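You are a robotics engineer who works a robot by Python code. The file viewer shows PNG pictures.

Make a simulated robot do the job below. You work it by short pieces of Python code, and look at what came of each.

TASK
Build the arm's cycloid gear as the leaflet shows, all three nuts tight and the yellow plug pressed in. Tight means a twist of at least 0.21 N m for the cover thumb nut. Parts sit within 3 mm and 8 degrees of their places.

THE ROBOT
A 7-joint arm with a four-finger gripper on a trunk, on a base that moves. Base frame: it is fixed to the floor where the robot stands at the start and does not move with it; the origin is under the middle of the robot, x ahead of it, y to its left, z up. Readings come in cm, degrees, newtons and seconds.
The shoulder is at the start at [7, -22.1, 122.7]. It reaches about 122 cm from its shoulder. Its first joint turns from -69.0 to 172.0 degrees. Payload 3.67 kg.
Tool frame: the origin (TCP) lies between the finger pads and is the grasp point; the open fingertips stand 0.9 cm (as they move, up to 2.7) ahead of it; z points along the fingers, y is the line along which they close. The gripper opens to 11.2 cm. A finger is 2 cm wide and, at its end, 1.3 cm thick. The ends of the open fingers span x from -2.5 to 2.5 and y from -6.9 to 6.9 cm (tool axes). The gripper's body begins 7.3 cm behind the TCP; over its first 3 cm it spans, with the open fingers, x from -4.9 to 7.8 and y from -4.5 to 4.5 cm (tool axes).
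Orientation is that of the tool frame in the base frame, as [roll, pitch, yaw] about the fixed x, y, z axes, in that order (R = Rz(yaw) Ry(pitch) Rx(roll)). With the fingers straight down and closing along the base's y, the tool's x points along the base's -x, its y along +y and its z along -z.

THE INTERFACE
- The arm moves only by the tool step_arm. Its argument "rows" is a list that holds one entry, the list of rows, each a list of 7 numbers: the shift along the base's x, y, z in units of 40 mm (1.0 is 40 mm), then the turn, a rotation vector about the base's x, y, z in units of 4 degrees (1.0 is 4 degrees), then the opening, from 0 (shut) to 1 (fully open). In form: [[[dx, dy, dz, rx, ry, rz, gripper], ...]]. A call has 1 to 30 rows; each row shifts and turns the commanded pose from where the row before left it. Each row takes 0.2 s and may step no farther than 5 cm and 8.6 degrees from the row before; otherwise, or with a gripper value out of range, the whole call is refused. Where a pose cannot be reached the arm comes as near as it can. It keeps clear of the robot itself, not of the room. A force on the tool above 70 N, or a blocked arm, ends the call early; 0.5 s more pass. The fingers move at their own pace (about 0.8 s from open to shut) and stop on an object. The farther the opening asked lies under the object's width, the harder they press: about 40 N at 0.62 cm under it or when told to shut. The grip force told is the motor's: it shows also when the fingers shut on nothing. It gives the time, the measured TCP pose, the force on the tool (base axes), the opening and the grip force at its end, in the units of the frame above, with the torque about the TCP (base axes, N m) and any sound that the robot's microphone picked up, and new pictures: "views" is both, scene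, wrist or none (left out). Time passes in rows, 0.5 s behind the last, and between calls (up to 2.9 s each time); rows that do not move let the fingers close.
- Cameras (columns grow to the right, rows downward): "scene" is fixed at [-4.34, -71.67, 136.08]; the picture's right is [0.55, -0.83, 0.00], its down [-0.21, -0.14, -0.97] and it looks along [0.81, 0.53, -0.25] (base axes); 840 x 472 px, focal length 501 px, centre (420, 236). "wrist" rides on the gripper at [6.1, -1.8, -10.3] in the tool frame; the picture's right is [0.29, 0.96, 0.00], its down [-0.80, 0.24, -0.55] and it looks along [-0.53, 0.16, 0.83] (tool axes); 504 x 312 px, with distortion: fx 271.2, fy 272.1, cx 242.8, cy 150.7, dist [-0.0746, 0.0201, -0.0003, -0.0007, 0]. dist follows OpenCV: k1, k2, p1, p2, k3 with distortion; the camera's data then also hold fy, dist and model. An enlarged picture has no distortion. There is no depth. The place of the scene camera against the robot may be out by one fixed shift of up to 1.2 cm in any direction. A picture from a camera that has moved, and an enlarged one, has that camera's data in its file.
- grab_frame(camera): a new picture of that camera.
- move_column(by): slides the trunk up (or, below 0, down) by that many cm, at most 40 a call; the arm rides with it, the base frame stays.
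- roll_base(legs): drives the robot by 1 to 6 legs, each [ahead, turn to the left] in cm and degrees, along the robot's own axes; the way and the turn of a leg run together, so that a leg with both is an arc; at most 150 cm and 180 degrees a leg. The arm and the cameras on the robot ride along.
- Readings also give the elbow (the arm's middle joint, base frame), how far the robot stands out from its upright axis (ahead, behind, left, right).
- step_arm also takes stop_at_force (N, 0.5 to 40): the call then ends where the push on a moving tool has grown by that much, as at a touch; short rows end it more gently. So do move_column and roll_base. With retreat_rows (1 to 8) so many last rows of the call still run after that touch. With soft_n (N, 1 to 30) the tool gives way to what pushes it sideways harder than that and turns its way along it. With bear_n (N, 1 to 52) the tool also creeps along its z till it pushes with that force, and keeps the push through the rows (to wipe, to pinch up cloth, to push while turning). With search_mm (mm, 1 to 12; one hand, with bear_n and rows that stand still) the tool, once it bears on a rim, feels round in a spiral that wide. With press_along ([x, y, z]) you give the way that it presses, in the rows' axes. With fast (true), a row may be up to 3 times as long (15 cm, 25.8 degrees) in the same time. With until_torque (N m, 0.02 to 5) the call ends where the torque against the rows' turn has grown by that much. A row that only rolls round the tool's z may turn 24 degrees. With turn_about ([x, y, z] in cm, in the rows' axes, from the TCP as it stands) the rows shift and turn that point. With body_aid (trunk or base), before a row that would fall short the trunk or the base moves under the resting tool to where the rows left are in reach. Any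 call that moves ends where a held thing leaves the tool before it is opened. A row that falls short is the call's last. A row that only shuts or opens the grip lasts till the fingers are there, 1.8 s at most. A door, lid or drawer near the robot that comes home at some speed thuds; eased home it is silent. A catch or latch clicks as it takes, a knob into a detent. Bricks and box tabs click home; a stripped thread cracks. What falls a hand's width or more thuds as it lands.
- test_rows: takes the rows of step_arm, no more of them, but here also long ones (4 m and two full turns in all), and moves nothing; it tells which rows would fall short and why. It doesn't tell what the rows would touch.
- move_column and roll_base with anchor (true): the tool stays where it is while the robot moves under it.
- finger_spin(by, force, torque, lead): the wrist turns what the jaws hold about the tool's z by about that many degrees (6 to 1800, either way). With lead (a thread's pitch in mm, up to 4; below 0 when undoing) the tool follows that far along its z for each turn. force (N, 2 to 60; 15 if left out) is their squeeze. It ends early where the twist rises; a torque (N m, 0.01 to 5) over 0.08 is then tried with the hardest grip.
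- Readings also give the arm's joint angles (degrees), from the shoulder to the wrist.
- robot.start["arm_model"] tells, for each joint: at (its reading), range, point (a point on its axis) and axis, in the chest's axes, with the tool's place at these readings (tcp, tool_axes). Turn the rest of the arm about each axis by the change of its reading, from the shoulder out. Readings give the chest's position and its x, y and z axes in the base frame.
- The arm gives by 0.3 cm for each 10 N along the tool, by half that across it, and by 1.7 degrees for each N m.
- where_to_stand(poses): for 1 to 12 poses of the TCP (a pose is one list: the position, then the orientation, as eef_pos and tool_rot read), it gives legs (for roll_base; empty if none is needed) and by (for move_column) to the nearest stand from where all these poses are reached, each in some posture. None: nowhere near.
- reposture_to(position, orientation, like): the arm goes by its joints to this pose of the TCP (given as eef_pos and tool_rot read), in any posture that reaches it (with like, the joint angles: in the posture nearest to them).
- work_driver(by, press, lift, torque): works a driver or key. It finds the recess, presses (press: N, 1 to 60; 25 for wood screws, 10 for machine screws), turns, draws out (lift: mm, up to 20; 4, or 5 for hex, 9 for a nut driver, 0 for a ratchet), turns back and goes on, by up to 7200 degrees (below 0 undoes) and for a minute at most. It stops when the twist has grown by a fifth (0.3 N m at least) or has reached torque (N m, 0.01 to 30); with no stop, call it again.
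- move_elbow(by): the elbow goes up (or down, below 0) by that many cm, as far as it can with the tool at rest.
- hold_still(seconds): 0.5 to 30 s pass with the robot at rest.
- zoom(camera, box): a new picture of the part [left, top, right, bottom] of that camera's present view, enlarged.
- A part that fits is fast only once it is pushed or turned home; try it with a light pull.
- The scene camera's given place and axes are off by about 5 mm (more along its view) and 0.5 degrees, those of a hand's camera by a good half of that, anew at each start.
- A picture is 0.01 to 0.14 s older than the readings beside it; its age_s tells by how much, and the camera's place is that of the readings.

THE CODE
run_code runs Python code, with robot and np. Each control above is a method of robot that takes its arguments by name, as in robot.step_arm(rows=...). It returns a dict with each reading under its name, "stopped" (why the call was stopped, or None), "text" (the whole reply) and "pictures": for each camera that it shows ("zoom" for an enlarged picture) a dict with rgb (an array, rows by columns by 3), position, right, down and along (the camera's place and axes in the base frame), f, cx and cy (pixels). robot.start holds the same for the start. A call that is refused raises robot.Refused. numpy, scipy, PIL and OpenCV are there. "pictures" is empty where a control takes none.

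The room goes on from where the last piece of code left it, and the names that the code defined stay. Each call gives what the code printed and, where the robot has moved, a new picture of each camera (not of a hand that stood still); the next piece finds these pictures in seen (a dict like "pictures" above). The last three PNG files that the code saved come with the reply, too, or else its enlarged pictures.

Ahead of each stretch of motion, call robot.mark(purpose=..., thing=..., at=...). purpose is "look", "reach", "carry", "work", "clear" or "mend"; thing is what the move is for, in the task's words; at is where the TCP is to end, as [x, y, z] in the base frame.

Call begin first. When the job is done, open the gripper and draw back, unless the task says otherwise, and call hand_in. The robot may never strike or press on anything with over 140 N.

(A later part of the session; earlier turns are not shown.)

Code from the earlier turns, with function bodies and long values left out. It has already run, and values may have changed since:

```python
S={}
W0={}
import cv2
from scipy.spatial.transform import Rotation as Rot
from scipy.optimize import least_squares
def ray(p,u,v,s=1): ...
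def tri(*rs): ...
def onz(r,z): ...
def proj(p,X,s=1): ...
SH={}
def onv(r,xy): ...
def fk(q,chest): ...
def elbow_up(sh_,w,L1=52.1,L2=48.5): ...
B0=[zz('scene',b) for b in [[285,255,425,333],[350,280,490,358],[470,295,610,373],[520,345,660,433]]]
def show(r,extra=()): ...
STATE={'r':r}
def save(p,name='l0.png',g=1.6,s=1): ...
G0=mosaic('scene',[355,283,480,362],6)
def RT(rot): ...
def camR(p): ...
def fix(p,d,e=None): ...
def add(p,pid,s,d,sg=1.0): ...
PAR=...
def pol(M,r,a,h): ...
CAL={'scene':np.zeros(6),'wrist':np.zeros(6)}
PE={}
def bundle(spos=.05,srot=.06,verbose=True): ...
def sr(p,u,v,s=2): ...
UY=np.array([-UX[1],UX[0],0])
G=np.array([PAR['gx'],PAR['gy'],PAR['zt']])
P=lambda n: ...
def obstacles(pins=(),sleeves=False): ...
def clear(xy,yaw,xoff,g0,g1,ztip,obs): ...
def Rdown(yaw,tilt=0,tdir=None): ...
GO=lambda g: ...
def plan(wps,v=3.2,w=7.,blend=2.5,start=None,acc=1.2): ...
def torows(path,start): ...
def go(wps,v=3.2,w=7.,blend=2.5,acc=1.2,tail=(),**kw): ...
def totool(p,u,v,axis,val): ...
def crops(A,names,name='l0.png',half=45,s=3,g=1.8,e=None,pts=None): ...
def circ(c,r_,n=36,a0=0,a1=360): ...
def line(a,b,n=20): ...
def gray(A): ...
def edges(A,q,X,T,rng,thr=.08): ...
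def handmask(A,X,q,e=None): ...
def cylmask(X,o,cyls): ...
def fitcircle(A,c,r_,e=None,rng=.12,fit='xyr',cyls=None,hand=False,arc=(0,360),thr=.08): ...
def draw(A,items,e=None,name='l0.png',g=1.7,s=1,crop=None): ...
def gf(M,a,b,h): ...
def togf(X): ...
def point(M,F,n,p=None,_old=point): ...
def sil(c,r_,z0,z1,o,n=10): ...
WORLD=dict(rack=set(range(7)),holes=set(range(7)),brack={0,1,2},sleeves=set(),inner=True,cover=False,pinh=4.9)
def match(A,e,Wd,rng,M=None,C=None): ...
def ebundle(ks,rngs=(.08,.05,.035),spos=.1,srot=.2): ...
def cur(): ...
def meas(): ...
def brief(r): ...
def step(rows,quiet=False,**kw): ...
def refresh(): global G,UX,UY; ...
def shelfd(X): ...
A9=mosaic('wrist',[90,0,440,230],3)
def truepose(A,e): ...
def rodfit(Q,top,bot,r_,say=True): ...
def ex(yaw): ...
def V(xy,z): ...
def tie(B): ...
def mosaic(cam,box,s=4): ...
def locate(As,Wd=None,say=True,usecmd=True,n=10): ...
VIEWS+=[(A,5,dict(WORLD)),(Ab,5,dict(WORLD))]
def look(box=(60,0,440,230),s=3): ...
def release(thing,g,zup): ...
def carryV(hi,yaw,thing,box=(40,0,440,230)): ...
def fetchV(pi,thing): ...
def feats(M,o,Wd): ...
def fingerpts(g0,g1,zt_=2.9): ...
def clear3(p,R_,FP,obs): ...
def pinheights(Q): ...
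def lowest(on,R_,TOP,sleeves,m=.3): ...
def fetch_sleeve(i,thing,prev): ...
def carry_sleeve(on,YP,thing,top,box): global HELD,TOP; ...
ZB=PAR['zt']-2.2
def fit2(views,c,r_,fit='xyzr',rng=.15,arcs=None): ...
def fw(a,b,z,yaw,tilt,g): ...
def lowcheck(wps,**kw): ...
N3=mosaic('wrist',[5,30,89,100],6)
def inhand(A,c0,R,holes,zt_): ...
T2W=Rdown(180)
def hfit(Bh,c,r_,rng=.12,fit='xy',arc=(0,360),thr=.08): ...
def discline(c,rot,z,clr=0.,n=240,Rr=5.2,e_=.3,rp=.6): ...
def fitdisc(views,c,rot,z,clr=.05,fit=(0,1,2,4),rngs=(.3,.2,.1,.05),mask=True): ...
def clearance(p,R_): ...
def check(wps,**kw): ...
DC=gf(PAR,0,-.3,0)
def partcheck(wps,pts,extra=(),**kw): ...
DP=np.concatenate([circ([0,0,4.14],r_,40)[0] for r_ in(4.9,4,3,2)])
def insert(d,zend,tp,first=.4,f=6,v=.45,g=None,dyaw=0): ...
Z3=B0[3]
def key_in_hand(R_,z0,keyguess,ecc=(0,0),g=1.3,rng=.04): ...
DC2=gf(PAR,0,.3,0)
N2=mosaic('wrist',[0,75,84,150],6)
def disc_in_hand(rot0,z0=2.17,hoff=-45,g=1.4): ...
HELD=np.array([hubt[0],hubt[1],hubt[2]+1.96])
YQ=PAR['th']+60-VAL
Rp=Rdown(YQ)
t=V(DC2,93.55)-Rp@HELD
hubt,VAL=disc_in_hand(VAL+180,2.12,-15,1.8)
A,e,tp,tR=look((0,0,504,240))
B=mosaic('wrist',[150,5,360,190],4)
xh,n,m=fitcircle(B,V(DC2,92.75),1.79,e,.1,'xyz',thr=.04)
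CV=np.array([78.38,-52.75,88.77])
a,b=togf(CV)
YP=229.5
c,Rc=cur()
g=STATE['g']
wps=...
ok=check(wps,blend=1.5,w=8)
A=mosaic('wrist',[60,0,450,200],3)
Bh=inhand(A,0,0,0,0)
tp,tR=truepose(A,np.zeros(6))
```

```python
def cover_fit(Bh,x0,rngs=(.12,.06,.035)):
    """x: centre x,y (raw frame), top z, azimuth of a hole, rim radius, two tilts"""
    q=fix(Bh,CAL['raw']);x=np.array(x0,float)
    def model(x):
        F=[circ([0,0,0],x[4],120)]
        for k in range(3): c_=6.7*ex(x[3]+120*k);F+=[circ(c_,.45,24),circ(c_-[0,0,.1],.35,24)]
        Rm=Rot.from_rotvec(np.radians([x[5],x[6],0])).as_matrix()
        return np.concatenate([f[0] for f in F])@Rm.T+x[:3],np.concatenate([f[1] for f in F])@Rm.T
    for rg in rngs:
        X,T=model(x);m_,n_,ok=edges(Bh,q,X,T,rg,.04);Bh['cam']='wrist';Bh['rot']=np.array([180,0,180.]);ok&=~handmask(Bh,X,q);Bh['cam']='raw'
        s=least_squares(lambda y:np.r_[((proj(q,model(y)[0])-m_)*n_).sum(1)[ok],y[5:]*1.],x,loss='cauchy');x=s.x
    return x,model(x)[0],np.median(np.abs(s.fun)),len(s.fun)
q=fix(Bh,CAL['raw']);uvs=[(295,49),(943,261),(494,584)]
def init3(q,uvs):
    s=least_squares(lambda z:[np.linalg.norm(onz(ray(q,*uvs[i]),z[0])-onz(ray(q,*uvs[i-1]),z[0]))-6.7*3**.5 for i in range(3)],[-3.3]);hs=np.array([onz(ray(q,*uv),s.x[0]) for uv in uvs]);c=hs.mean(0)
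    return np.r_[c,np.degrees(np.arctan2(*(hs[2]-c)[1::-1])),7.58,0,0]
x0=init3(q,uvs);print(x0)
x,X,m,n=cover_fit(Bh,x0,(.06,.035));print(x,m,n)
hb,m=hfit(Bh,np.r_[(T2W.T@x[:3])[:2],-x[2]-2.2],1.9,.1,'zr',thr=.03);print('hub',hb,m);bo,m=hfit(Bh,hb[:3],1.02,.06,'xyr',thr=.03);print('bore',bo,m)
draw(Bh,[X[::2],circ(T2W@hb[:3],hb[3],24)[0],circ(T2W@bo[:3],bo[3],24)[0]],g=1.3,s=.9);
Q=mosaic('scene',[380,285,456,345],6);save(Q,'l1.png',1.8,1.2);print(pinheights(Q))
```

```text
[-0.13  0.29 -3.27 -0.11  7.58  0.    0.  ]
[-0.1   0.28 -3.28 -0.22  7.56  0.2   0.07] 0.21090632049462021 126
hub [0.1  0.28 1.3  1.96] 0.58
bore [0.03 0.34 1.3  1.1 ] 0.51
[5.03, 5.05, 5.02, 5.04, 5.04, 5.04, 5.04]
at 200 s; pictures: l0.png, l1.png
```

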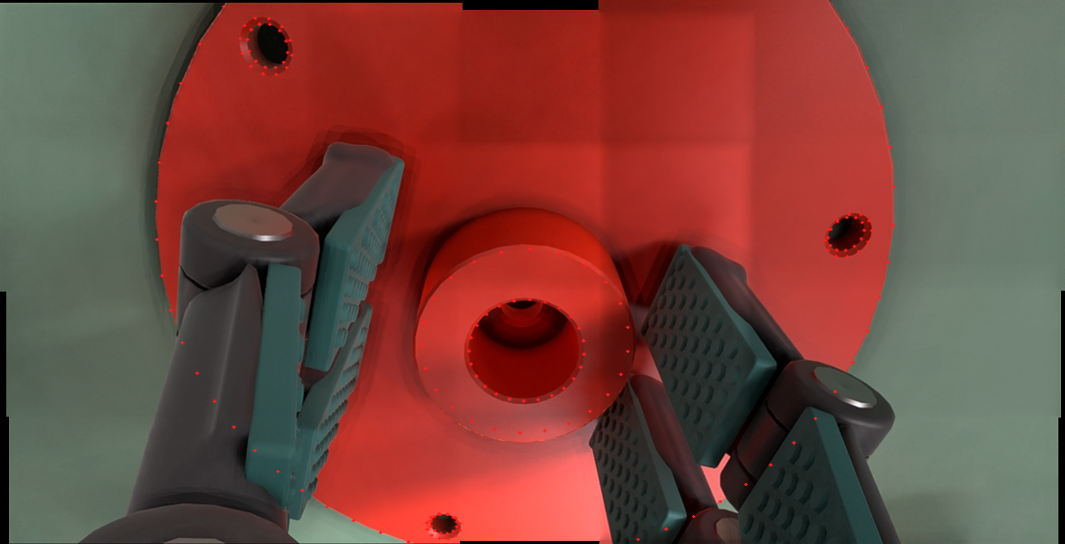

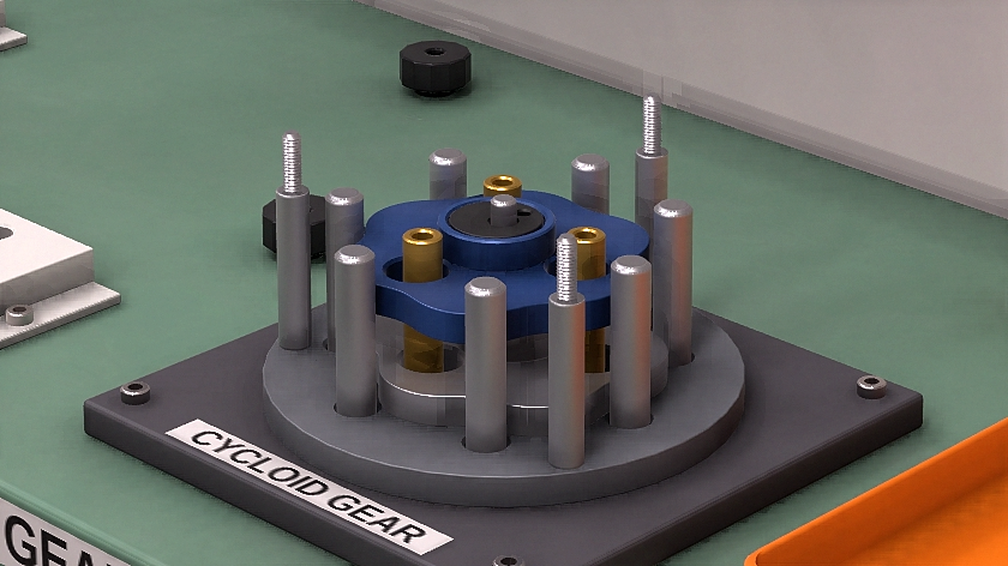

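```python
N3b=mosaic('wrist',[0,75,84,150],6)
c,Rc=cur();d=tR@np.array([.1,.27,0]);r=go([(c+d,None,GO(4.7))],tail=[GO(3.1)]);assert 3.7<r['finger_gap']<4.2
def cover_in_hand(x0,rngs=(.2,.12,.06,.035),A=None):
    A=A or mosaic('wrist',[60,0,450,215],3);Bh=inhand(A,0,0,0,0);x,X,m,n=cover_fit(Bh,x0,rngs);print('cover',x,round(float(m),2),n);draw(Bh,[X[::2]],g=1.3,s=.8);return x
xc=cover_in_hand([0,0,-3.28,-.2,7.56,0,0])
HELD=T2W.T@xc[:3]+[0,0,.8];YQ=PAR['th']+180-xc[3];Rp=Rdown(YQ);g=STATE['g'];t=V(G,95.45)-Rp@HELD;print(YQ,t)
a,b=togf(c+d)
wps=[fw(a,b,89,YP,1,g),fw(a-2.5,b+3,93.5,YP-6,4,g),fw(1.5,-18,97.8,195,1,g),(V(t,100.4),Rp,g),(t,Rp,g)]
ok=check(wps,blend=1.5,w=6,v=2.8);CP=np.concatenate([circ([0,0,4.08],r_,60)[0] for r_ in(7.6,6,4.5,3)])
partcheck(wps,CP,[(gf(PAR,a_,b_,0)[:2],3.5,88.4,'tray') for a_ in(-2,3,8) for b_ in(-24,-17)],blend=1.5,w=6,v=2.8);assert ok>.8
```

```text
t 200.2 pos [78.36, -52.62, 89.97] rot [-179.6, -0.2, -130.5] F [-0.3, 0.2, 0.8] T [-0.03, -0.06, 0.0] gap 4.0 gf 32.9 el [34.23, -65.77, 97.98] q [155.5, 59.4, 44.6, 89.1, -62.0, -105.1, -28.8] 
cover [-0.1  -0.01 -3.35 -0.13  7.56  0.39  0.1 ] 0.24 134
169.65135411906883 [ 79.56 -15.14  99.6 ]
rows 19 clearance wrist/body/wall [ 2.3   3.91 12.14] every row is in reach
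0.7/2.3tray 2.2/1.9tray 4.0/1.8tray 5.6/3.3tray 6.6/4.0tray 7.3/4.7tray 8.0/5.4tray 8.8/6.2tray 9.5/6.9tray 10.3/6.0sR 10.5/3.7sR 10.5/1.7sR 10.5/1.4sR 10.5/1.4sR 10.5/1.4sR 10.5/1.4sR 10.5/1.4sL 10.1/1.0sB 9.7/0.7sB
at 200 s; pictures: scene, wrist, l0.png
```

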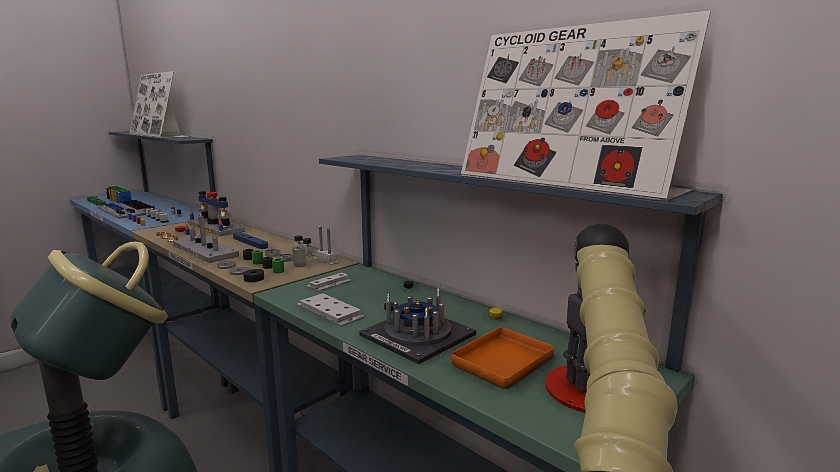

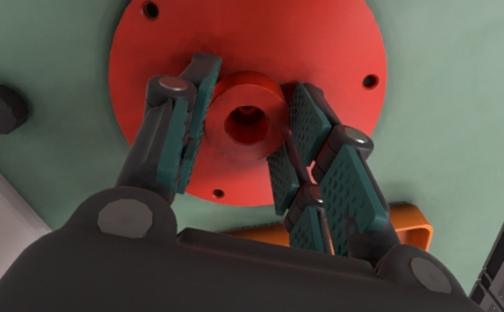

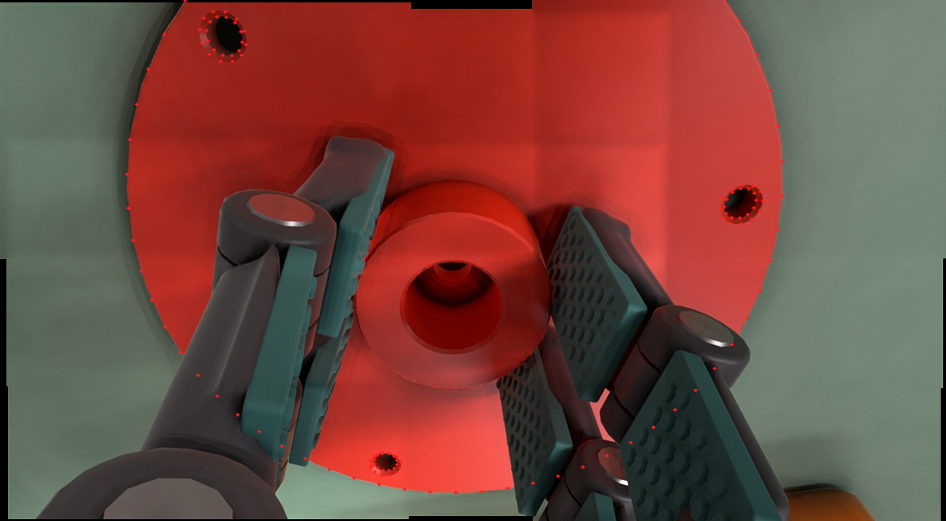

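```python
robot.mark(purpose='carry',thing='red cover',at=[float(t[0]),float(t[1]),97.25])
r=go(wps,blend=1.5,w=6,v=2.8)
WORLD['extra']=[(G,7.7,95.4,96.3)]
A,e,tp,tR=look((0,0,504,240))
xc=cover_in_hand(xc,(.12,.06,.035),A)
HELD=T2W.T@xc[:3]+[0,0,.8];print('centre error',G-(tp+tR@HELD),'hole az',Rot.from_matrix(tR).as_euler('xyz',degrees=True)[2]+xc[3]-180,PAR['th'])
draw(A,[feats(PAR,A['position'],WORLD)[0]],e,s=.8,g=1.3,name='l0.png')
Q=mosaic('scene',[375,275,465,335],6);save(Q,'l1.png',1.8,1.2)
```

```text
t 204.4 pos [79.78, -15.32, 99.73] rot [-179.7, -0.2, 169.8] F [0.5, -0.1, -4.0] T [0.02, -0.01, 0.02] gap 4.0 gf 33.1 el [41.07, -42.95, 115.79] q [156.6, 26.6, 46.5, 86.8, -35.0, -94.4, 48.7] 
locate [ 79.69 -15.18  99.8 ] [-179.39   -0.07  169.87] minus cmd [ 0.13 -0.04  0.2 ] score 93/206 med 0.35 sd [0.07 0.05 0.14]
cover [-0.09 -0.   -3.36 -0.13  7.56  0.31  0.34] 0.35 141
centre error [-0.12  0.08 -7.64] hole az -10.256576052626684 -10.48254771913305
at 204 s; pictures: scene, wrist, l0.png, l1.png
```

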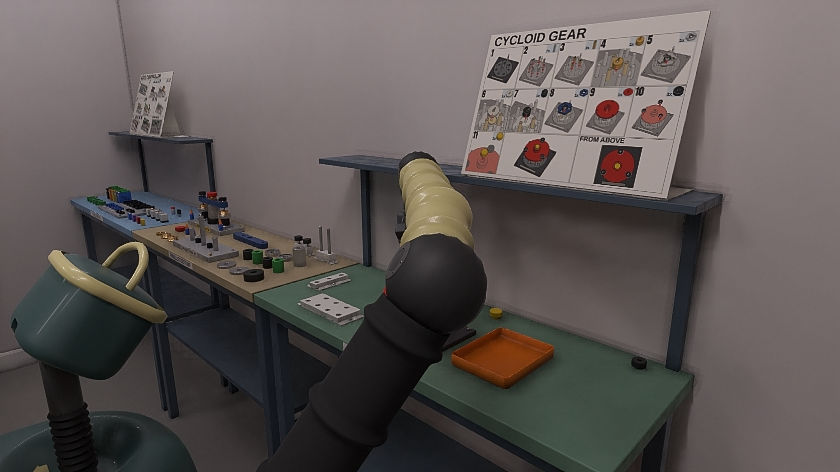

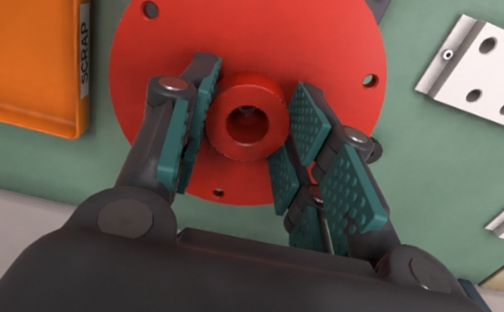

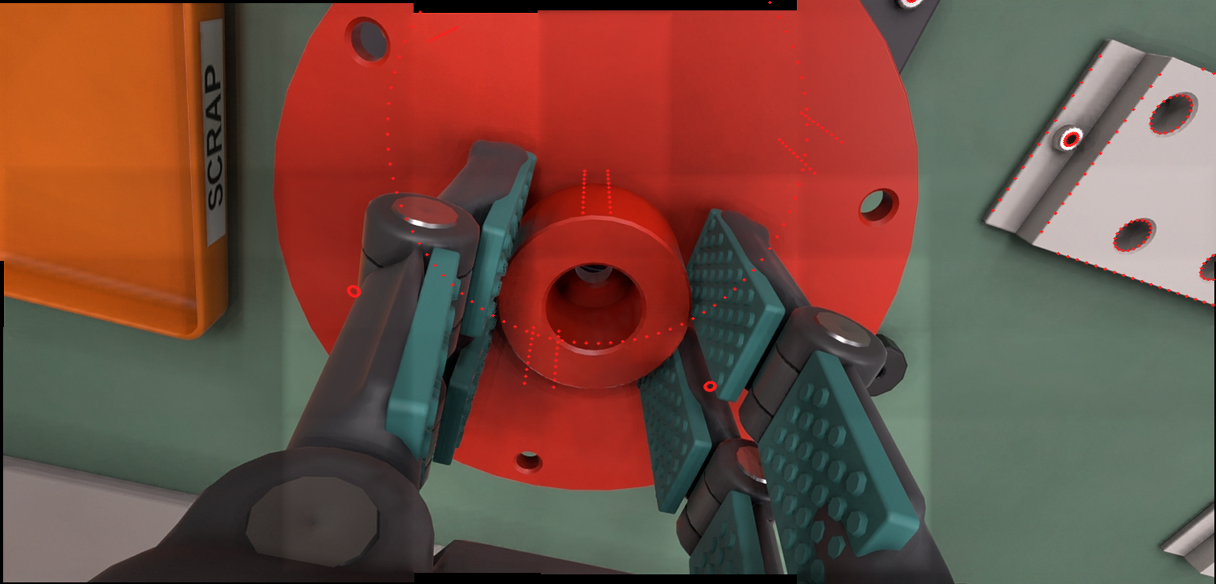

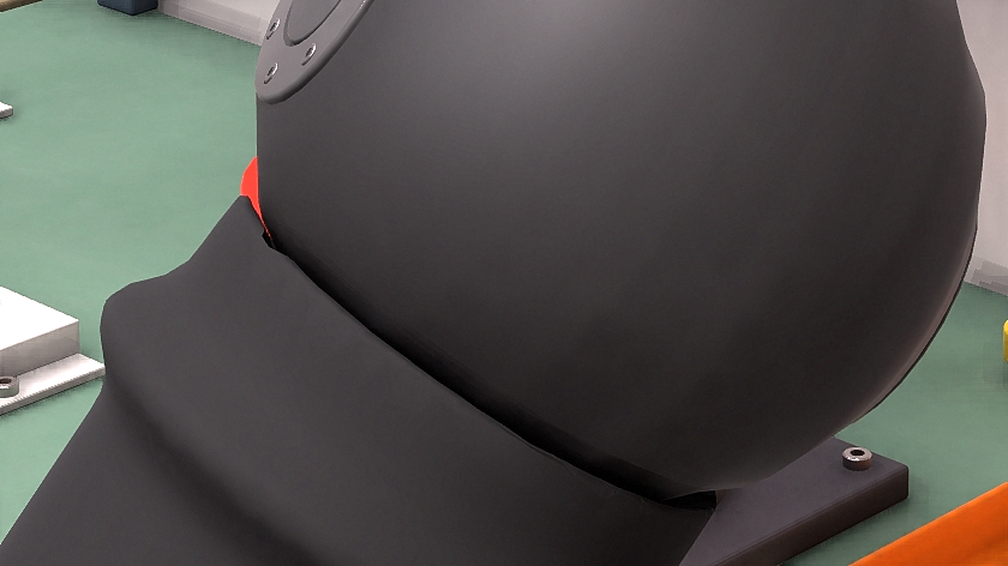

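```python
print('cam',A['eef'],A['rot'],'read',A['eef_read'],A['rot_read'],'cmd',cur()[0])
# tray's label and rim as extra marks, from the earlier located view A9
q9=fix(A9,CAL['wrist'],PE[4]);qa=fix(A,CAL['wrist'],e)
pairs=[((64,295),(208,246)),((87,279),(225,235))]
for p9,pa in pairs: print(tri(ray(q9,*p9),ray(qa,*pa,.8)))
B=mosaic('wrist',[400,20,504,130],5);e2=locate([B,A],n=16);tp2,tR2=truepose(B,e2);print(G-(tp2+tR2@HELD))
draw(B,[feats(PAR,A['position'],WORLD)[0]],e2,s=1.3,g=1.1,name='l0.png');
```

```text
cam [ 79.65 -15.32  99.73] [-179.59   -0.19  169.87] read [ 79.78 -15.32  99.73] [-179.7   -0.2  169.8] cmd [ 79.56 -15.14  99.6 ]
(array([ 84.37, -29.83,  87.79]), [0.01, 0.01])
(array([ 84.28, -29.6 ,  86.85]), [0.02, 0.02])
locate [ 79.69 -15.17  99.78] [-179.42   -0.05  169.87] minus cmd [ 0.12 -0.03  0.18] score 179/325 med 0.45 sd [0.06 0.04 0.1 ]
[-0.12  0.07 -7.62]
at 204 s; pictures: l0.png
```

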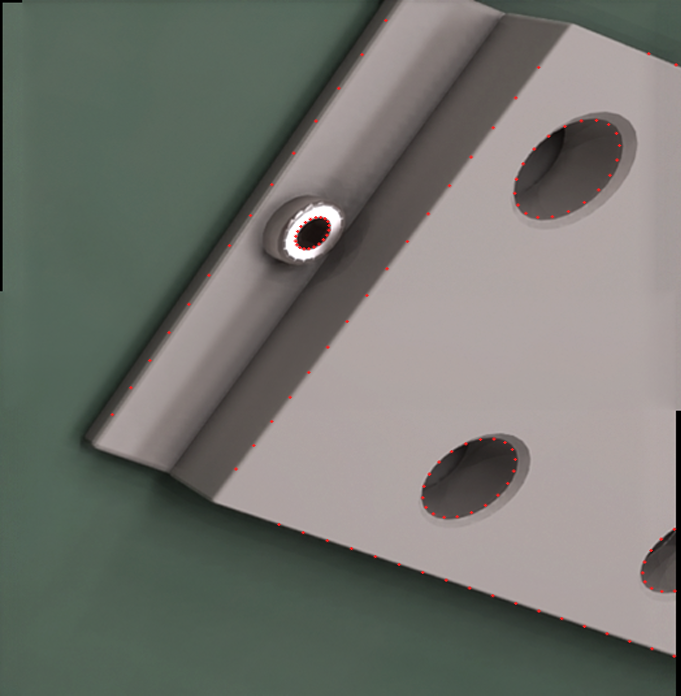

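```python
r=insert(np.array([-.14,.12]),97.05,tp,first=.25,f=9,v=.35,dyaw=-.2)
A=mosaic('wrist',[100,0,420,215],3);save(A,'l0.png',1.3,.9)
```

```text
t 207.0 pos [79.49, -15.03, 97.21] rot [-179.6, -0.2, 169.3] F [0.1, 0.8, -4.7] T [0.03, 0.02, 0.0] gap 3.97 gf 31.4 el [41.04, -43.39, 115.27] q [156.6, 27.0, 45.4, 89.6, -35.2, -91.7, 49.7] STOP stopped in row 9: the force on the tool changed by as much as was asked; the commanded pose now lies on the row's line, as far along as the tool got
   > stopped in row 9: the force on the tool changed by as much as was asked; the commanded pose now lies on the row's line, as far along as the tool got
at 207 s; pictures: scene, wrist, l0.png
```

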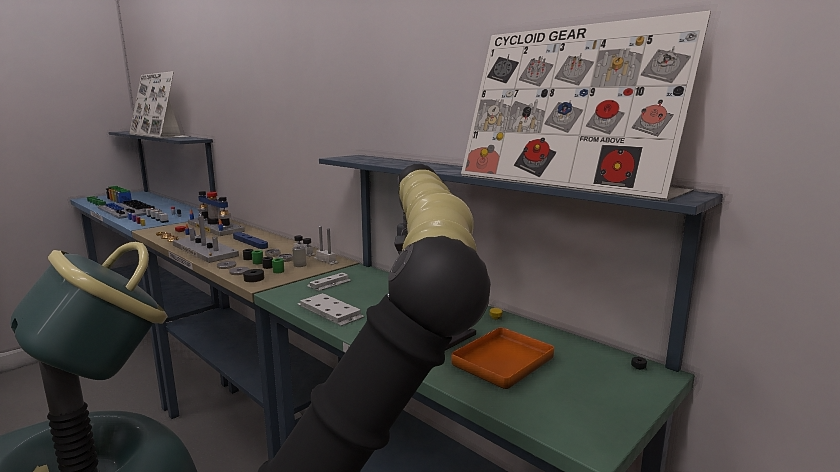

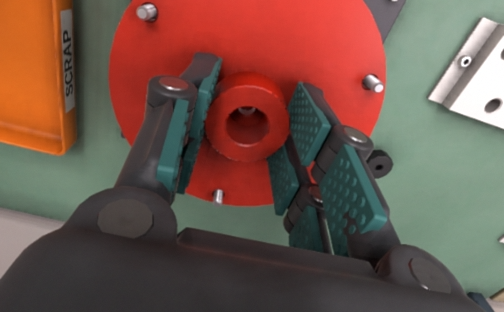

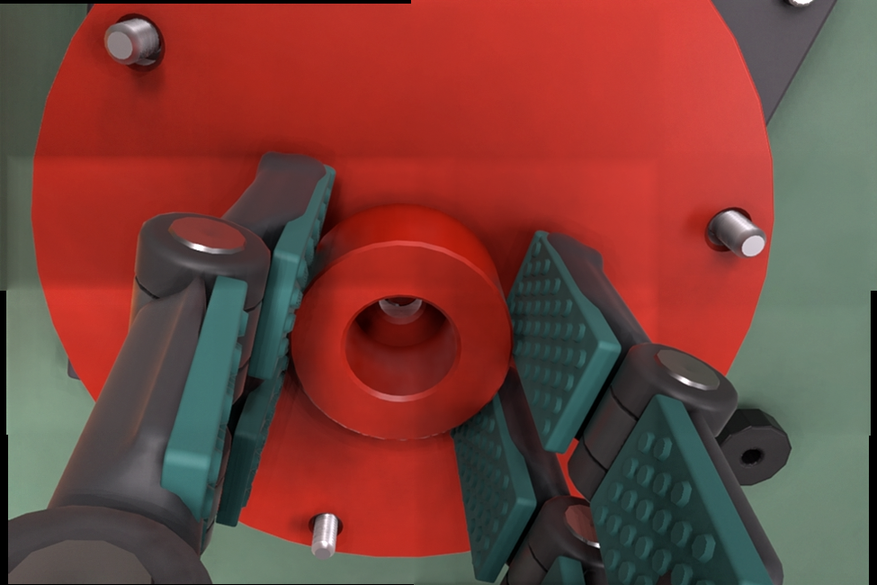

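```python
r=release('red cover',5.0,101)
A=mosaic('wrist',[60,0,450,215],3);xc=cover_in_hand(xc,(.2,.1,.05,.035),A);print('cover top z',A['eef'][2]+xc[2],A['eef_read'][2]+xc[2])
A7v=[v for v in VIEWS if v[1]==7][0][0];q7=fix(A7v,CAL['wrist'],PE[7])
n1,err=tri(ray(q7,926,175,.8),ray(fix(W0[2],CAL['wrist'],PE[0]),1018,706,3));print('nut1',n1,err)
Zn=mosaic('scene',[372,272,428,318],6)
print('nut3',tri(sr(Z3,1369,161),ray(fix(N3,CAL['wrist']),229,245)))
q=fix(N3,CAL['wrist']);vs_=np.array([onz(ray(q,*uv),87.35) for uv in[(91,171),(120,143),(183,146),(260,178),(328,226),(363,277),(364,316),(333,336),(273,334),(103,219)]]);cc=onz(ray(q,229,245),87.39);print(np.linalg.norm(vs_[:,:2]-cc[:2],axis=1),onv(ray(q,236,86),vs_[2]),onv(ray(q,305,114),vs_[3]))
print('nut2',tri(sr(G0,738,-4),ray(fix(N2,CAL['wrist']),*proj(fix(N2,CAL['wrist']),[102.5,3.8,87.4])[0])),onz(sr(S[1],703,26),87.39))
save(N2,'l0.png',2.5);save(N3b,'l1.png',2.5)
print('post',[togf(onz(sr(SH[1],*uv),ZB)) for uv in[(914,866),(972,884),(985,876)]],togf([91.25,-58.6]))
```

```text
cover [-0.   -0.05 -3.4   0.16  7.57  0.31  0.07] 0.47 123
cover top z 93.81215310107567 93.81057474694923
nut1 [86.96 -1.59 87.52] [0.07, 0.07]
nut3 (array([ 91.3 , -58.59,  87.44]), [0.03, 0.03])
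[1.35 1.34 1.32 1.32 1.39 1.4  1.42 1.42 1.43 1.38] [ 90.02 -58.33  86.25] [ 90.34 -57.72  86.24]
nut2 (array([102.75,   3.74,  87.22]), [0.05, 0.05]) [102.57   3.55  87.39]
post [array([ 23.45, -44.28]), array([ 23.59, -46.64]), array([ 24.7 , -46.82])] [ 19.5 -40.6]
at 208 s; pictures: scene, wrist, l0.png, l1.png
```

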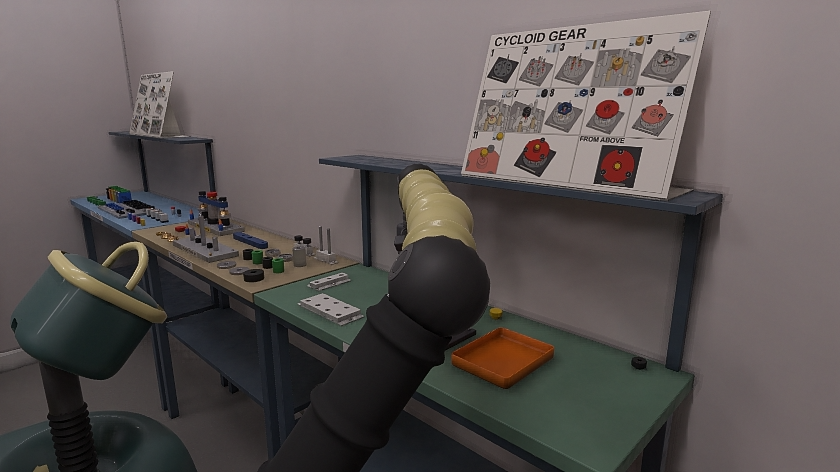

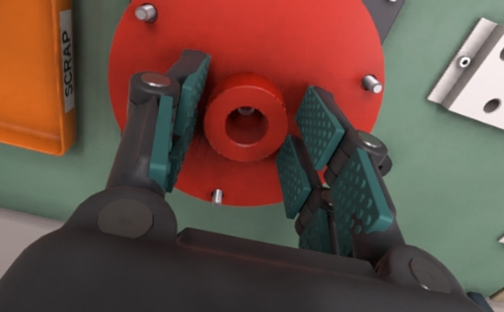

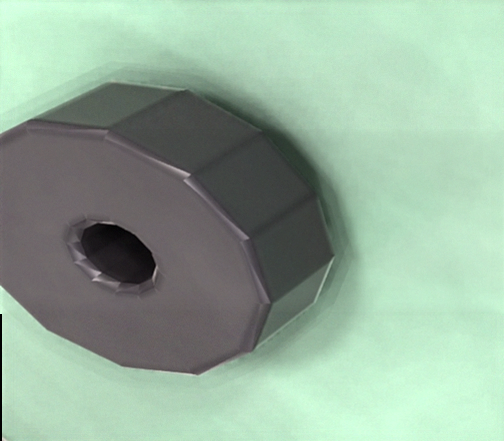

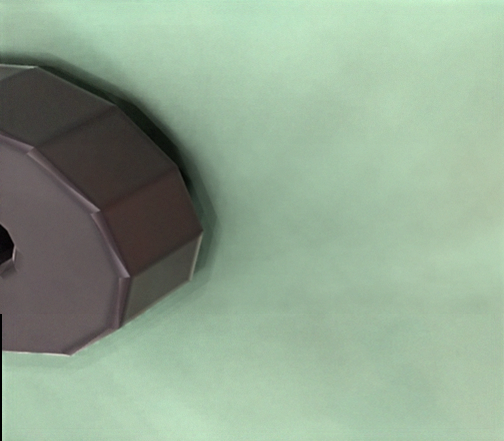

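```python
WORLD['cover']=True;WORLD['extra']=[(G,2.1,93.9,96.1)]
NU=np.array([87.0,-1.57,87.4]);a,b=togf(NU);print(a,b);YP=169.5
c,Rc=cur();g=STATE['g']
wps=[(c+[0,0,3.4],None,g),fw(2,8,98,YP,0,GO(4.8)),fw(3.8,b-.5,94.5,YP,2,GO(4.4)),fw(a,b,89,YP,0,GO(4.3)),fw(a,b,86.42,YP,0,GO(4.2))]
ok=check(wps,blend=1.5,w=8);lowcheck(wps,blend=1.5,w=8);assert ok>.8
robot.mark(purpose='reach',thing='thumb nut 1',at=[float(x) for x in wps[-1][0]])
r=go(wps,blend=1.5,w=8)
def nut_in_hand(z0=1.7,rng=.3,c0=(0,0)):
    A=mosaic('wrist',[200,68,292,160],6);Bh=inhand(A,0,0,0,0);q=fix(Bh,CAL['raw'])
    im=cv2.GaussianBlur(A['rgb'],(0,0),3).astype(float).sum(2);u0,v0=proj(q,T2W@np.array([c0[0],c0[1],z0]))[0];yy,xx=np.mgrid[:im.shape[0],:im.shape[1]]
    w=np.hypot(xx-u0,yy-v0)<95;th=(im[w].min()+np.median(im[w]))/2;m=w&(im<th);c_=T2W.T@onz(ray(q,xx[m].mean(),yy[m].mean()),-z0-.06)
    best=None
    for ph in range(0,30,5):
        x=np.r_[(T2W@c_)[:2],-z0-.03,ph]
        def model(x):
            F=[line(x[:3]+1.4*ex(x[3]+30*k),x[:3]+1.4*ex(x[3]+30*k+30),6) for k in range(12)];return np.concatenate([f[0] for f in F]),np.concatenate([f[1] for f in F])
        for rg in(.12,.06,.035):
            X,T=model(x);m_,n_,ok=edges(Bh,q,X,T,rg,.03)
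            s=least_squares(lambda y:((proj(q,model(y)[0])-m_)*n_).sum(1)[ok],x,loss='cauchy');x=s.x
        sc_=np.exp(-s.fun**2/2).sum()
        if best is None or sc_>best[0]: best=(sc_,x)
    x=best[1];print('hole',c_,'knob',T2W.T@x[:3],'phase',round(x[3]%30,1),'score',round(best[0]))
    draw(Bh,[model(x)[0],circ(x[:3]+[0,0,.03],.4,12)[0]],g=2.4,s=1);return T2W.T@x[:3]
o_=nut_in_hand()
Q=mosaic('scene',[375,280,465,345],6);save(Q,'l1.png',1.8,1)
```

```text
4.940303463094978 14.703974818723072
rows 12 clearance wrist/body/wall [ 1.8   4.31 14.16] every row is in reach
(-0.1 0.1 95.0|5.3) (-0.0 0.2 96.8|5.3) (0.5 2.1 97.7|4.8) (1.2 5.1 97.8|4.0) (2.0 8.0 97.6|3.3) (2.8 10.6 96.3|2.9) (3.5 13.2 94.8|2.5) (4.2 14.4 92.5|1.8) (4.7 14.6 89.8|2.0) (4.9 14.7 87.8|3.1) (4.9 14.7 86.6|4.1) (4.9 14.7 86.2|4.4) 
t 210.5 pos [87.22, -1.63, 89.27] rot [-180.0, -0.2, 169.3] F [0.6, -0.1, -0.3] T [0.0, -0.03, -0.02] gap 4.24 gf 0.1 el [50.23, -32.4, 114.24] q [146.2, 14.3, 47.2, 82.1, -33.4, -83.5, 53.1] 
hole [0.04 0.06 1.76] knob [-0.03  0.07  1.86] phase 2.4 score 55
at 211 s; pictures: scene, wrist, l0.png, l1.png
```

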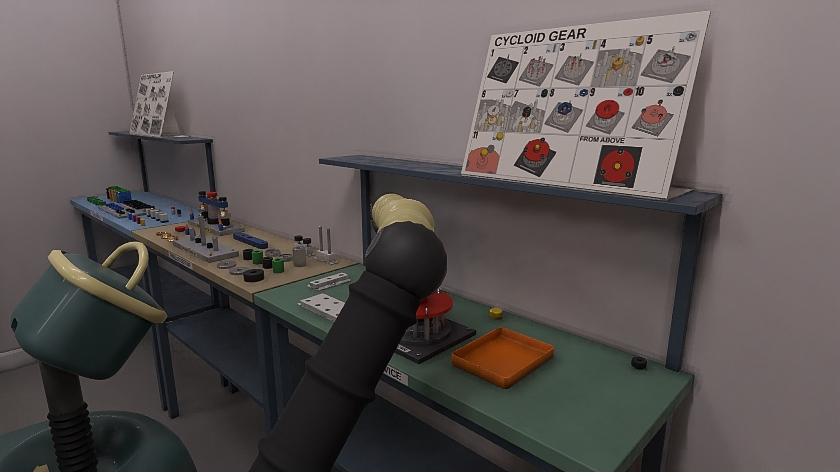

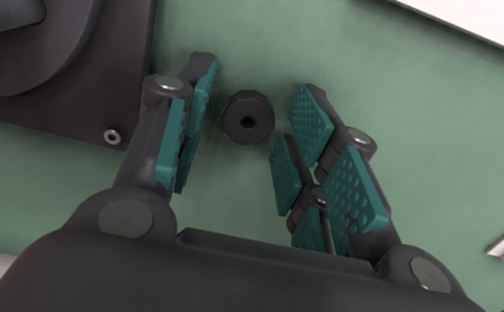

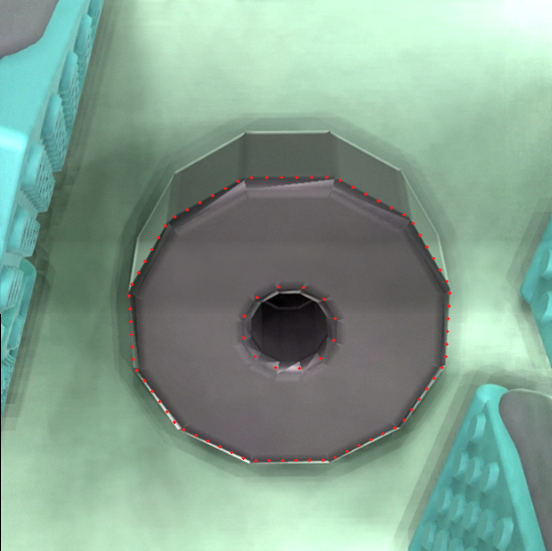

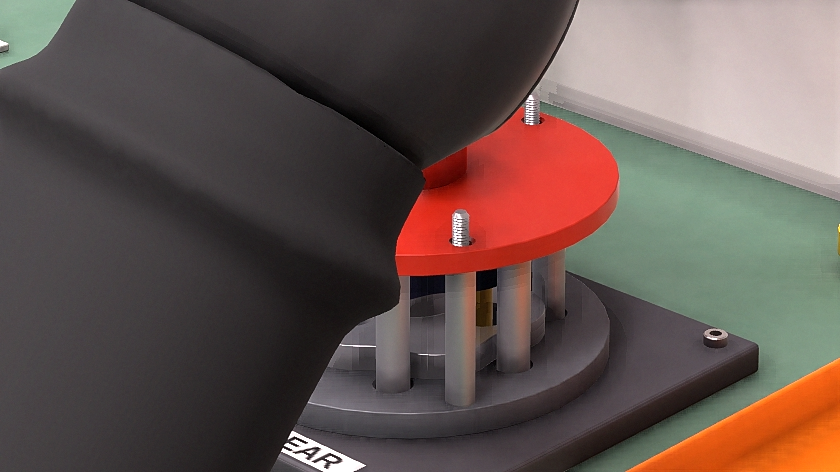

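```python
r=step([[0,0,0,0,0,0,GO(1.9)]]);assert 2.4<r['finger_gap']<2.9
o_=nut_in_hand(1.8);HELD=np.array([o_[0],o_[1],o_[2]+1.55]);g=STATE['g']
st=P('sL');Rp=Rdown(YP);t=st+[0,0,.45]-Rp@HELD
wps=[fw(a,b,89.5,YP,0,g),fw(2.8,b-1,96,YP,2,g),(V(t+UY*2,99.8),Rp,g),(V(t,99.6),Rp,g),(t,Rp,g)]
ok=check(wps,blend=1.5,w=8);lowcheck(wps,blend=1.5,w=8);assert ok>.8
robot.mark(purpose='carry',thing='thumb nut 1',at=[float(t[0]),float(t[1]),98.2])
r=go(wps,blend=1.5,w=8)
A,e,tp,tR=look((0,0,504,240));print('stud top minus nut bottom',st-(tp+tR@HELD))
xr,n,m=fitcircle(A,V(G,93.87),7.57,e,.15,'xyz',hand=True);print('cover rim',xr,n,m)
draw(A,[feats(PAR,A['position'],WORLD)[0],circ(xr[:3],7.57,90)[0],circ(P('sR'),.22,8)[0],circ(P('sB'),.22,8)[0]],e,s=.8,g=1.4,name='l0.png')
Q=mosaic('scene',[365,270,435,320],6);save(Q,'l1.png',1.8,1)
```

```text
t 211.1 pos [87.22, -1.58, 89.13] rot [-180.0, -0.2, 169.3] F [-1.3, -0.1, -0.2] T [0.0, 0.01, 0.02] gap 2.55 gf 21.7 el [50.23, -32.4, 114.24] q [146.2, 14.2, 47.2, 82.2, -33.3, -83.5, 53.1] 
   > mean force: [-0.07, 0.02, -0.09]
hole [-0.02 -0.02  1.86] knob [-0.07 -0.    1.84] phase 2.3 score 53
rows 10 clearance wrist/body/wall [ 1.77  6.03 14.16] every row is in reach
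(4.9 14.7 86.9|3.9) (4.9 14.7 88.8|2.5) (4.2 14.3 91.6|1.8) (3.2 13.9 94.5|2.7) (1.5 12.5 96.0|4.4) (-0.7 10.4 96.4|6.3) (-2.8 8.4 96.8|8.1) (-3.4 6.7 96.8|8.7) (-3.4 5.8 96.4|8.7) (-3.4 5.8 96.0|8.7) 
t 213.6 pos [77.42, -8.9, 98.92] rot [-179.8, 0.1, 169.3] F [-0.4, 0.6, -0.5] T [0.0, -0.02, 0.02] gap 2.55 gf 39.1 el [40.45, -39.71, 117.33] q [157.9, 22.6, 47.3, 89.6, -31.4, -90.9, 53.1] 
locate [77.3  -8.81 98.9 ] [-179.61    0.17  169.38] minus cmd [ 0.14 -0.01  0.04] score 212/343 med 0.37 sd [0.03 0.02 0.04]
stud top minus nut bottom [-0.14  0.03 -0.49]
cover rim [ 79.53 -15.13  93.94   7.57] 36 0.48
at 214 s; pictures: scene, wrist, l0.png, l1.png
```

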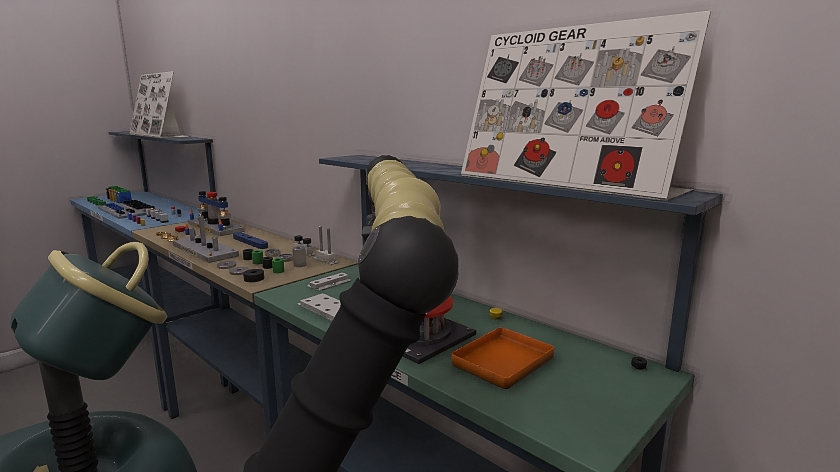

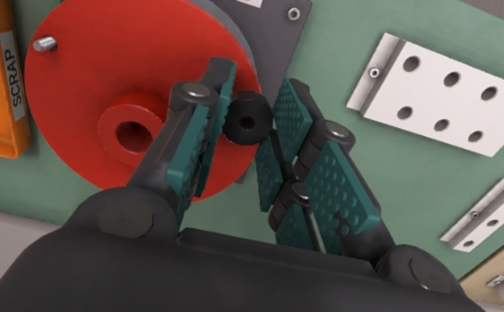

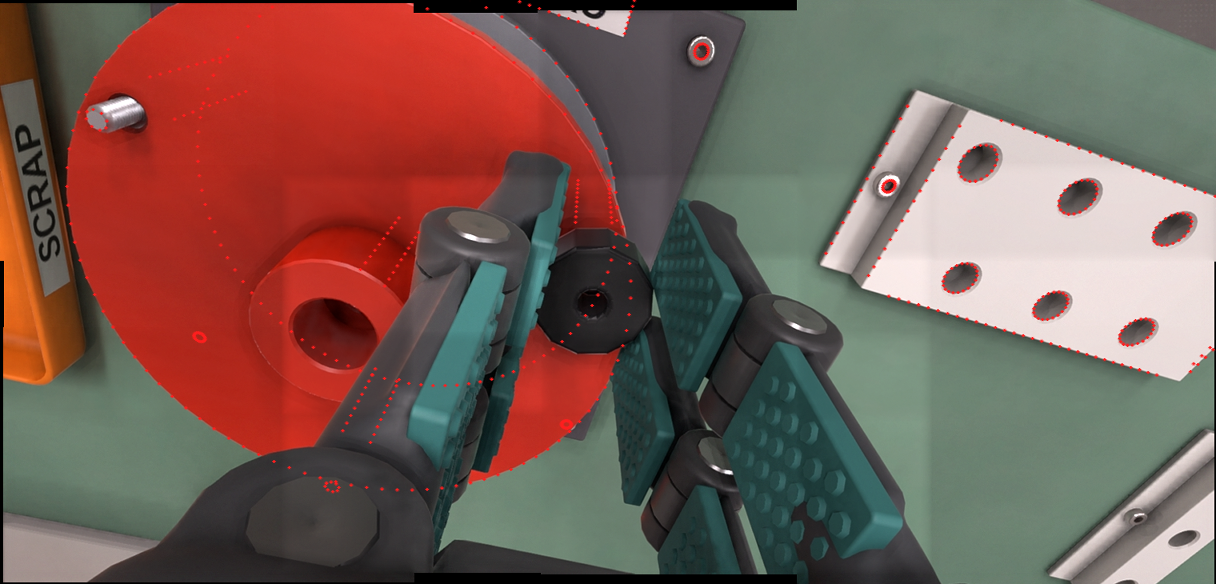

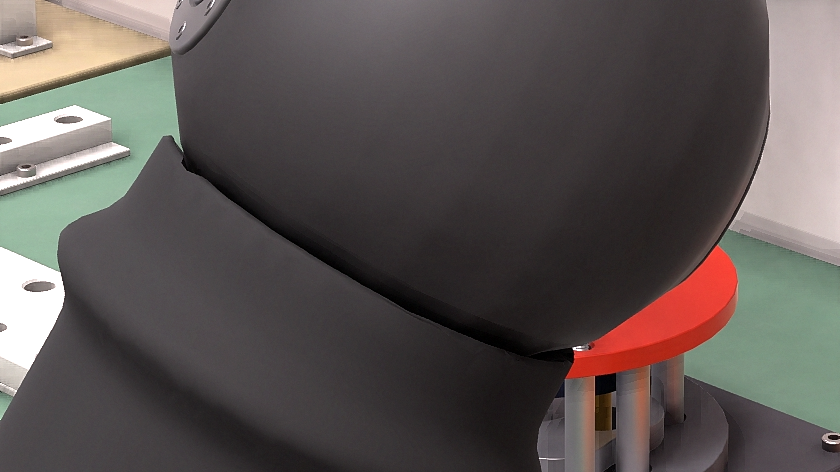

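```python
r=insert(np.array([-.13,.03]),97.4,tp,first=.2,f=4,v=.2)
A,e,tp,tR=look((0,0,504,240));print('stud top minus nut bottom',st-(tp+tR@HELD))
o_=nut_in_hand(1.8)
```

```text
t 215.8 pos [77.3, -8.65, 97.54] rot [-179.9, 0.1, 169.3] F [-0.7, 1.7, -1.7] T [0.04, 0.0, 0.02] gap 2.55 gf 39.5 el [41.16, -40.25, 116.92] q [157.5, 23.2, 47.6, 91.2, -32.0, -89.6, 54.0] STOP stopped in row 8: the force on the tool changed by as much as was asked; the commanded pose now lies on the row's line, as far along as the tool got
   > stopped in row 8: the force on the tool changed by as much as was asked; the commanded pose now lies on the row's line, as far along as the tool got
locate [77.18 -8.76 97.6 ] [-179.72    0.12  169.4 ] minus cmd [0.15 0.01 0.06] score 210/333 med 0.38 sd [0.03 0.02 0.04]
stud top minus nut bottom [-0.02 -0.02  0.81]
hole [ 0.06 -0.09  1.86] knob [-0.07 -0.01  1.85] phase 2.0 score 51
at 216 s; pictures: scene, wrist, l0.png
```

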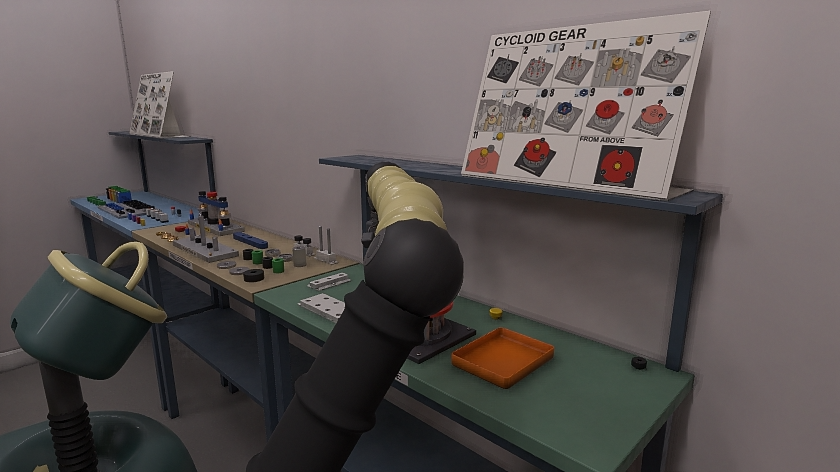

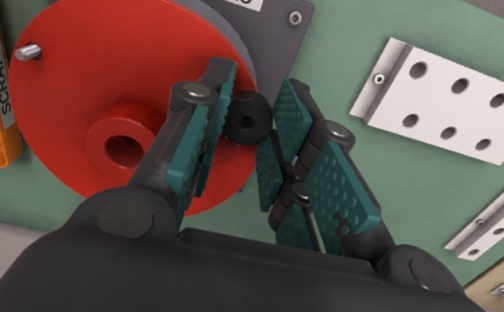

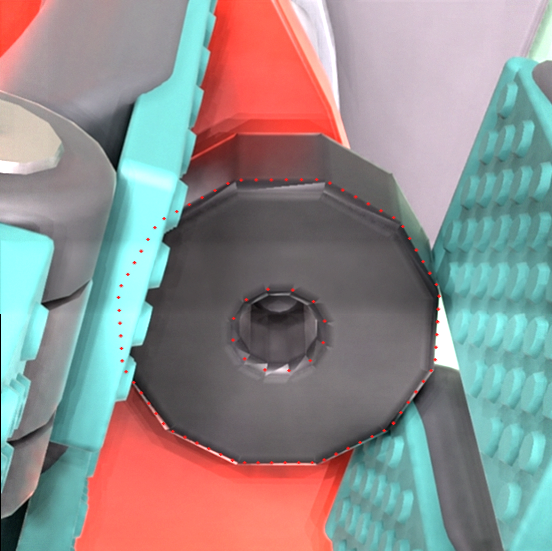

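```python
robot.mark(purpose='work',thing='thumb nut 1',at=[float(st[0]),float(st[1]),97.3])
r=robot.finger_spin(by=1800,force=15,torque=0.3,lead=1.0);STATE['r']=r;print(r['text'])
STATE['cmd']=meas();STATE['g']=GO(r['finger_gap'])
A,e,tp,tR=look((0,0,504,240));o_=nut_in_hand(1.8);print('nut top z',(tp+tR@o_)[2]+.03,(tp+tR@o_)-st)
Q=mosaic('scene',[365,270,435,320],6);save(Q,'l1.png',1.8,1)
```

```text
clock: 275.4
eef_pos: [77.33, -8.67, 97.55]
tool_rot: [-180.0, 0.3, 35.4]
force: [-0.3, -0.3, 0.2]
mean force: [-0.22, 0.06, -0.38]
ft_torque: [-0.01, -0.04, 0.0]
finger_gap: 3.88
grip_force: 0.1
joint angles: [169.6, 5.9, 21.9, 91.1, -9.3, -81.7, 166.6]
elbow: [32.54, -26.41, 123.4]
trunk travel left (down, up): [-17.7, 66.3]
robot x, y, heading: [13.0, -0.14, -0.5]
stands out: [70.4, 28.0, 30.0, 34.0]
chest position: [13.0, 0.02, 72.87]
chest axes: [[1.0, -0.0015, -0.0002], [0.0015, 1.0, 0.0003], [0.0002, -0.0003, 1.0]]
fingers rolled: 517.0
strokes: 10
locate [77.19 -8.82 97.5 ] [-179.88    0.35   36.  ] minus cmd [-0.14 -0.15 -0.05] score 26/77 med 0.47 sd [0.06 0.05 0.09]
hole [-0.14 -0.04  1.86] knob [-0.14 -0.03  1.82] phase 8.4 score 35
nut top z 95.71237420478816 [-0.17 -0.07  0.66]
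at 275 s; pictures: scene, wrist, l0.png, l1.png
```

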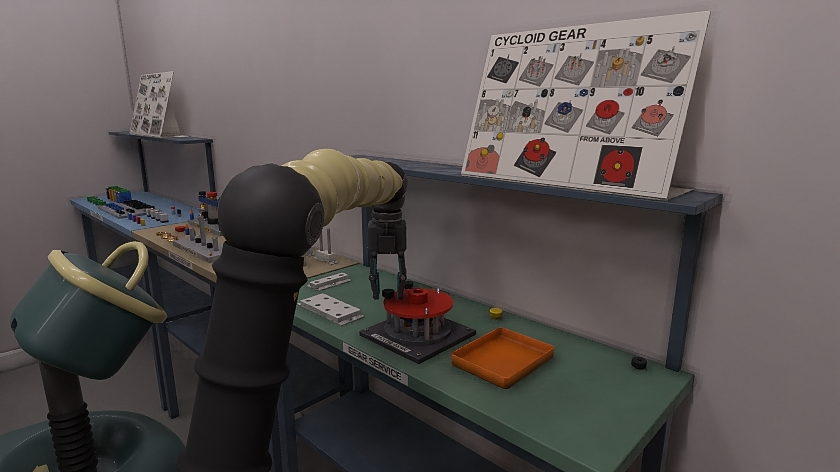

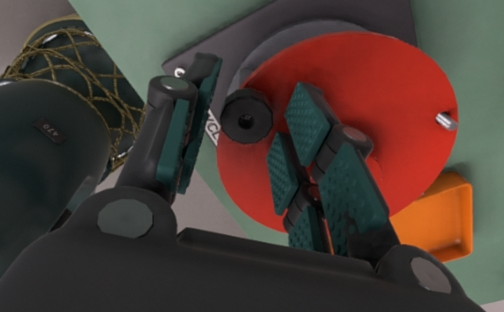

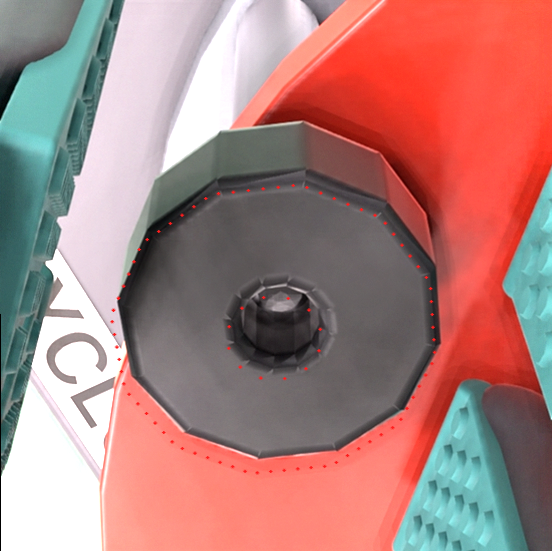

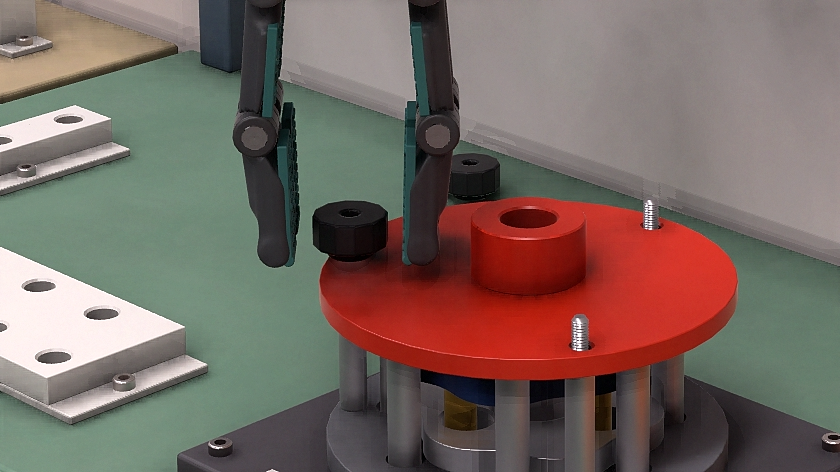

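```python
def nutz(Q,xy,z0,e=None,name='l0.png'):
    q=fix(Q,CAL[Q['cam']],e);best=None
    def model(x):
        c_=V(xy,x[0]);F=[line(c_+1.4*ex(x[1]+30*k),c_+1.4*ex(x[1]+30*k+30),5) for k in range(12)]
        az=np.degrees(np.arctan2(*(q['position']-c_)[1::-1]))
        F=[f for k,f in enumerate(F) if np.cos(np.radians(x0[1]+30*k+15-az))<.1]+[line(c_-[0,0,1.12]+1.4*ex(x[1]+30*k),c_-[0,0,1.12]+1.4*ex(x[1]+30*k+30),5) for k in range(12) if np.cos(np.radians(x0[1]+30*k+15-az))>.3]
        return np.concatenate([f[0] for f in F]),np.concatenate([f[1] for f in F])
    for ph in range(0,30,6):
        x0=np.array([z0,ph],float);x=x0.copy()
        for rg in(.25,.12,.06):
            X,T=model(x);m_,n_,ok=edges(Q,q,X,T,rg,.1);s=least_squares(lambda y:((proj(q,model(y)[0])-m_)*n_).sum(1)[ok],x,loss='cauchy');x=s.x
        sc_=np.exp(-s.fun**2/.5).sum()/len(X)
        if best is None or sc_>best[0]: best=(sc_,x,model(x)[0])
    u,v=proj(q,V(xy,z0-.5))[0];draw(Q,[best[2]],e,s=4,crop=(u-70,v-50,u+70,v+60),name=name,g=2.2);return round(float(best[1][0]+.04),3),round(float(best[1][1]%30),1),round(float(best[0]),2)
Qn=mosaic('scene',[365,270,435,320],6)
print(nutz(Qn,st,95.65))
xr,n,m=fitcircle(Qn,V(G,93.87),7.57,None,.15,'xyz',arc=(-110,30));print('cover top edge',xr,m);xr,n,m=fitcircle(Qn,V(G,93.87),7.57,None,.15,'z',arc=(-110,30));print(xr,m)
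xr,n,m=fitcircle(Qn,V(G,93.12),7.57,None,.15,'z',arc=(150,280));print('cover bottom edge',xr,m)
print('on the bench',nutz(B0[3],[91.3,-58.59],87.35,name='l1.png'))
```

```text
(95.682, 13.7, 0.7)
cover top edge [ 79.28 -15.29  94.03   7.57] 0.11
[ 79.47 -15.13  93.94   7.57] 0.7
cover bottom edge [ 79.47 -15.13  93.18   7.57] 0.32
on the bench (87.461, 23.0, 0.53)
at 275 s; pictures: l0.png, l1.png
```

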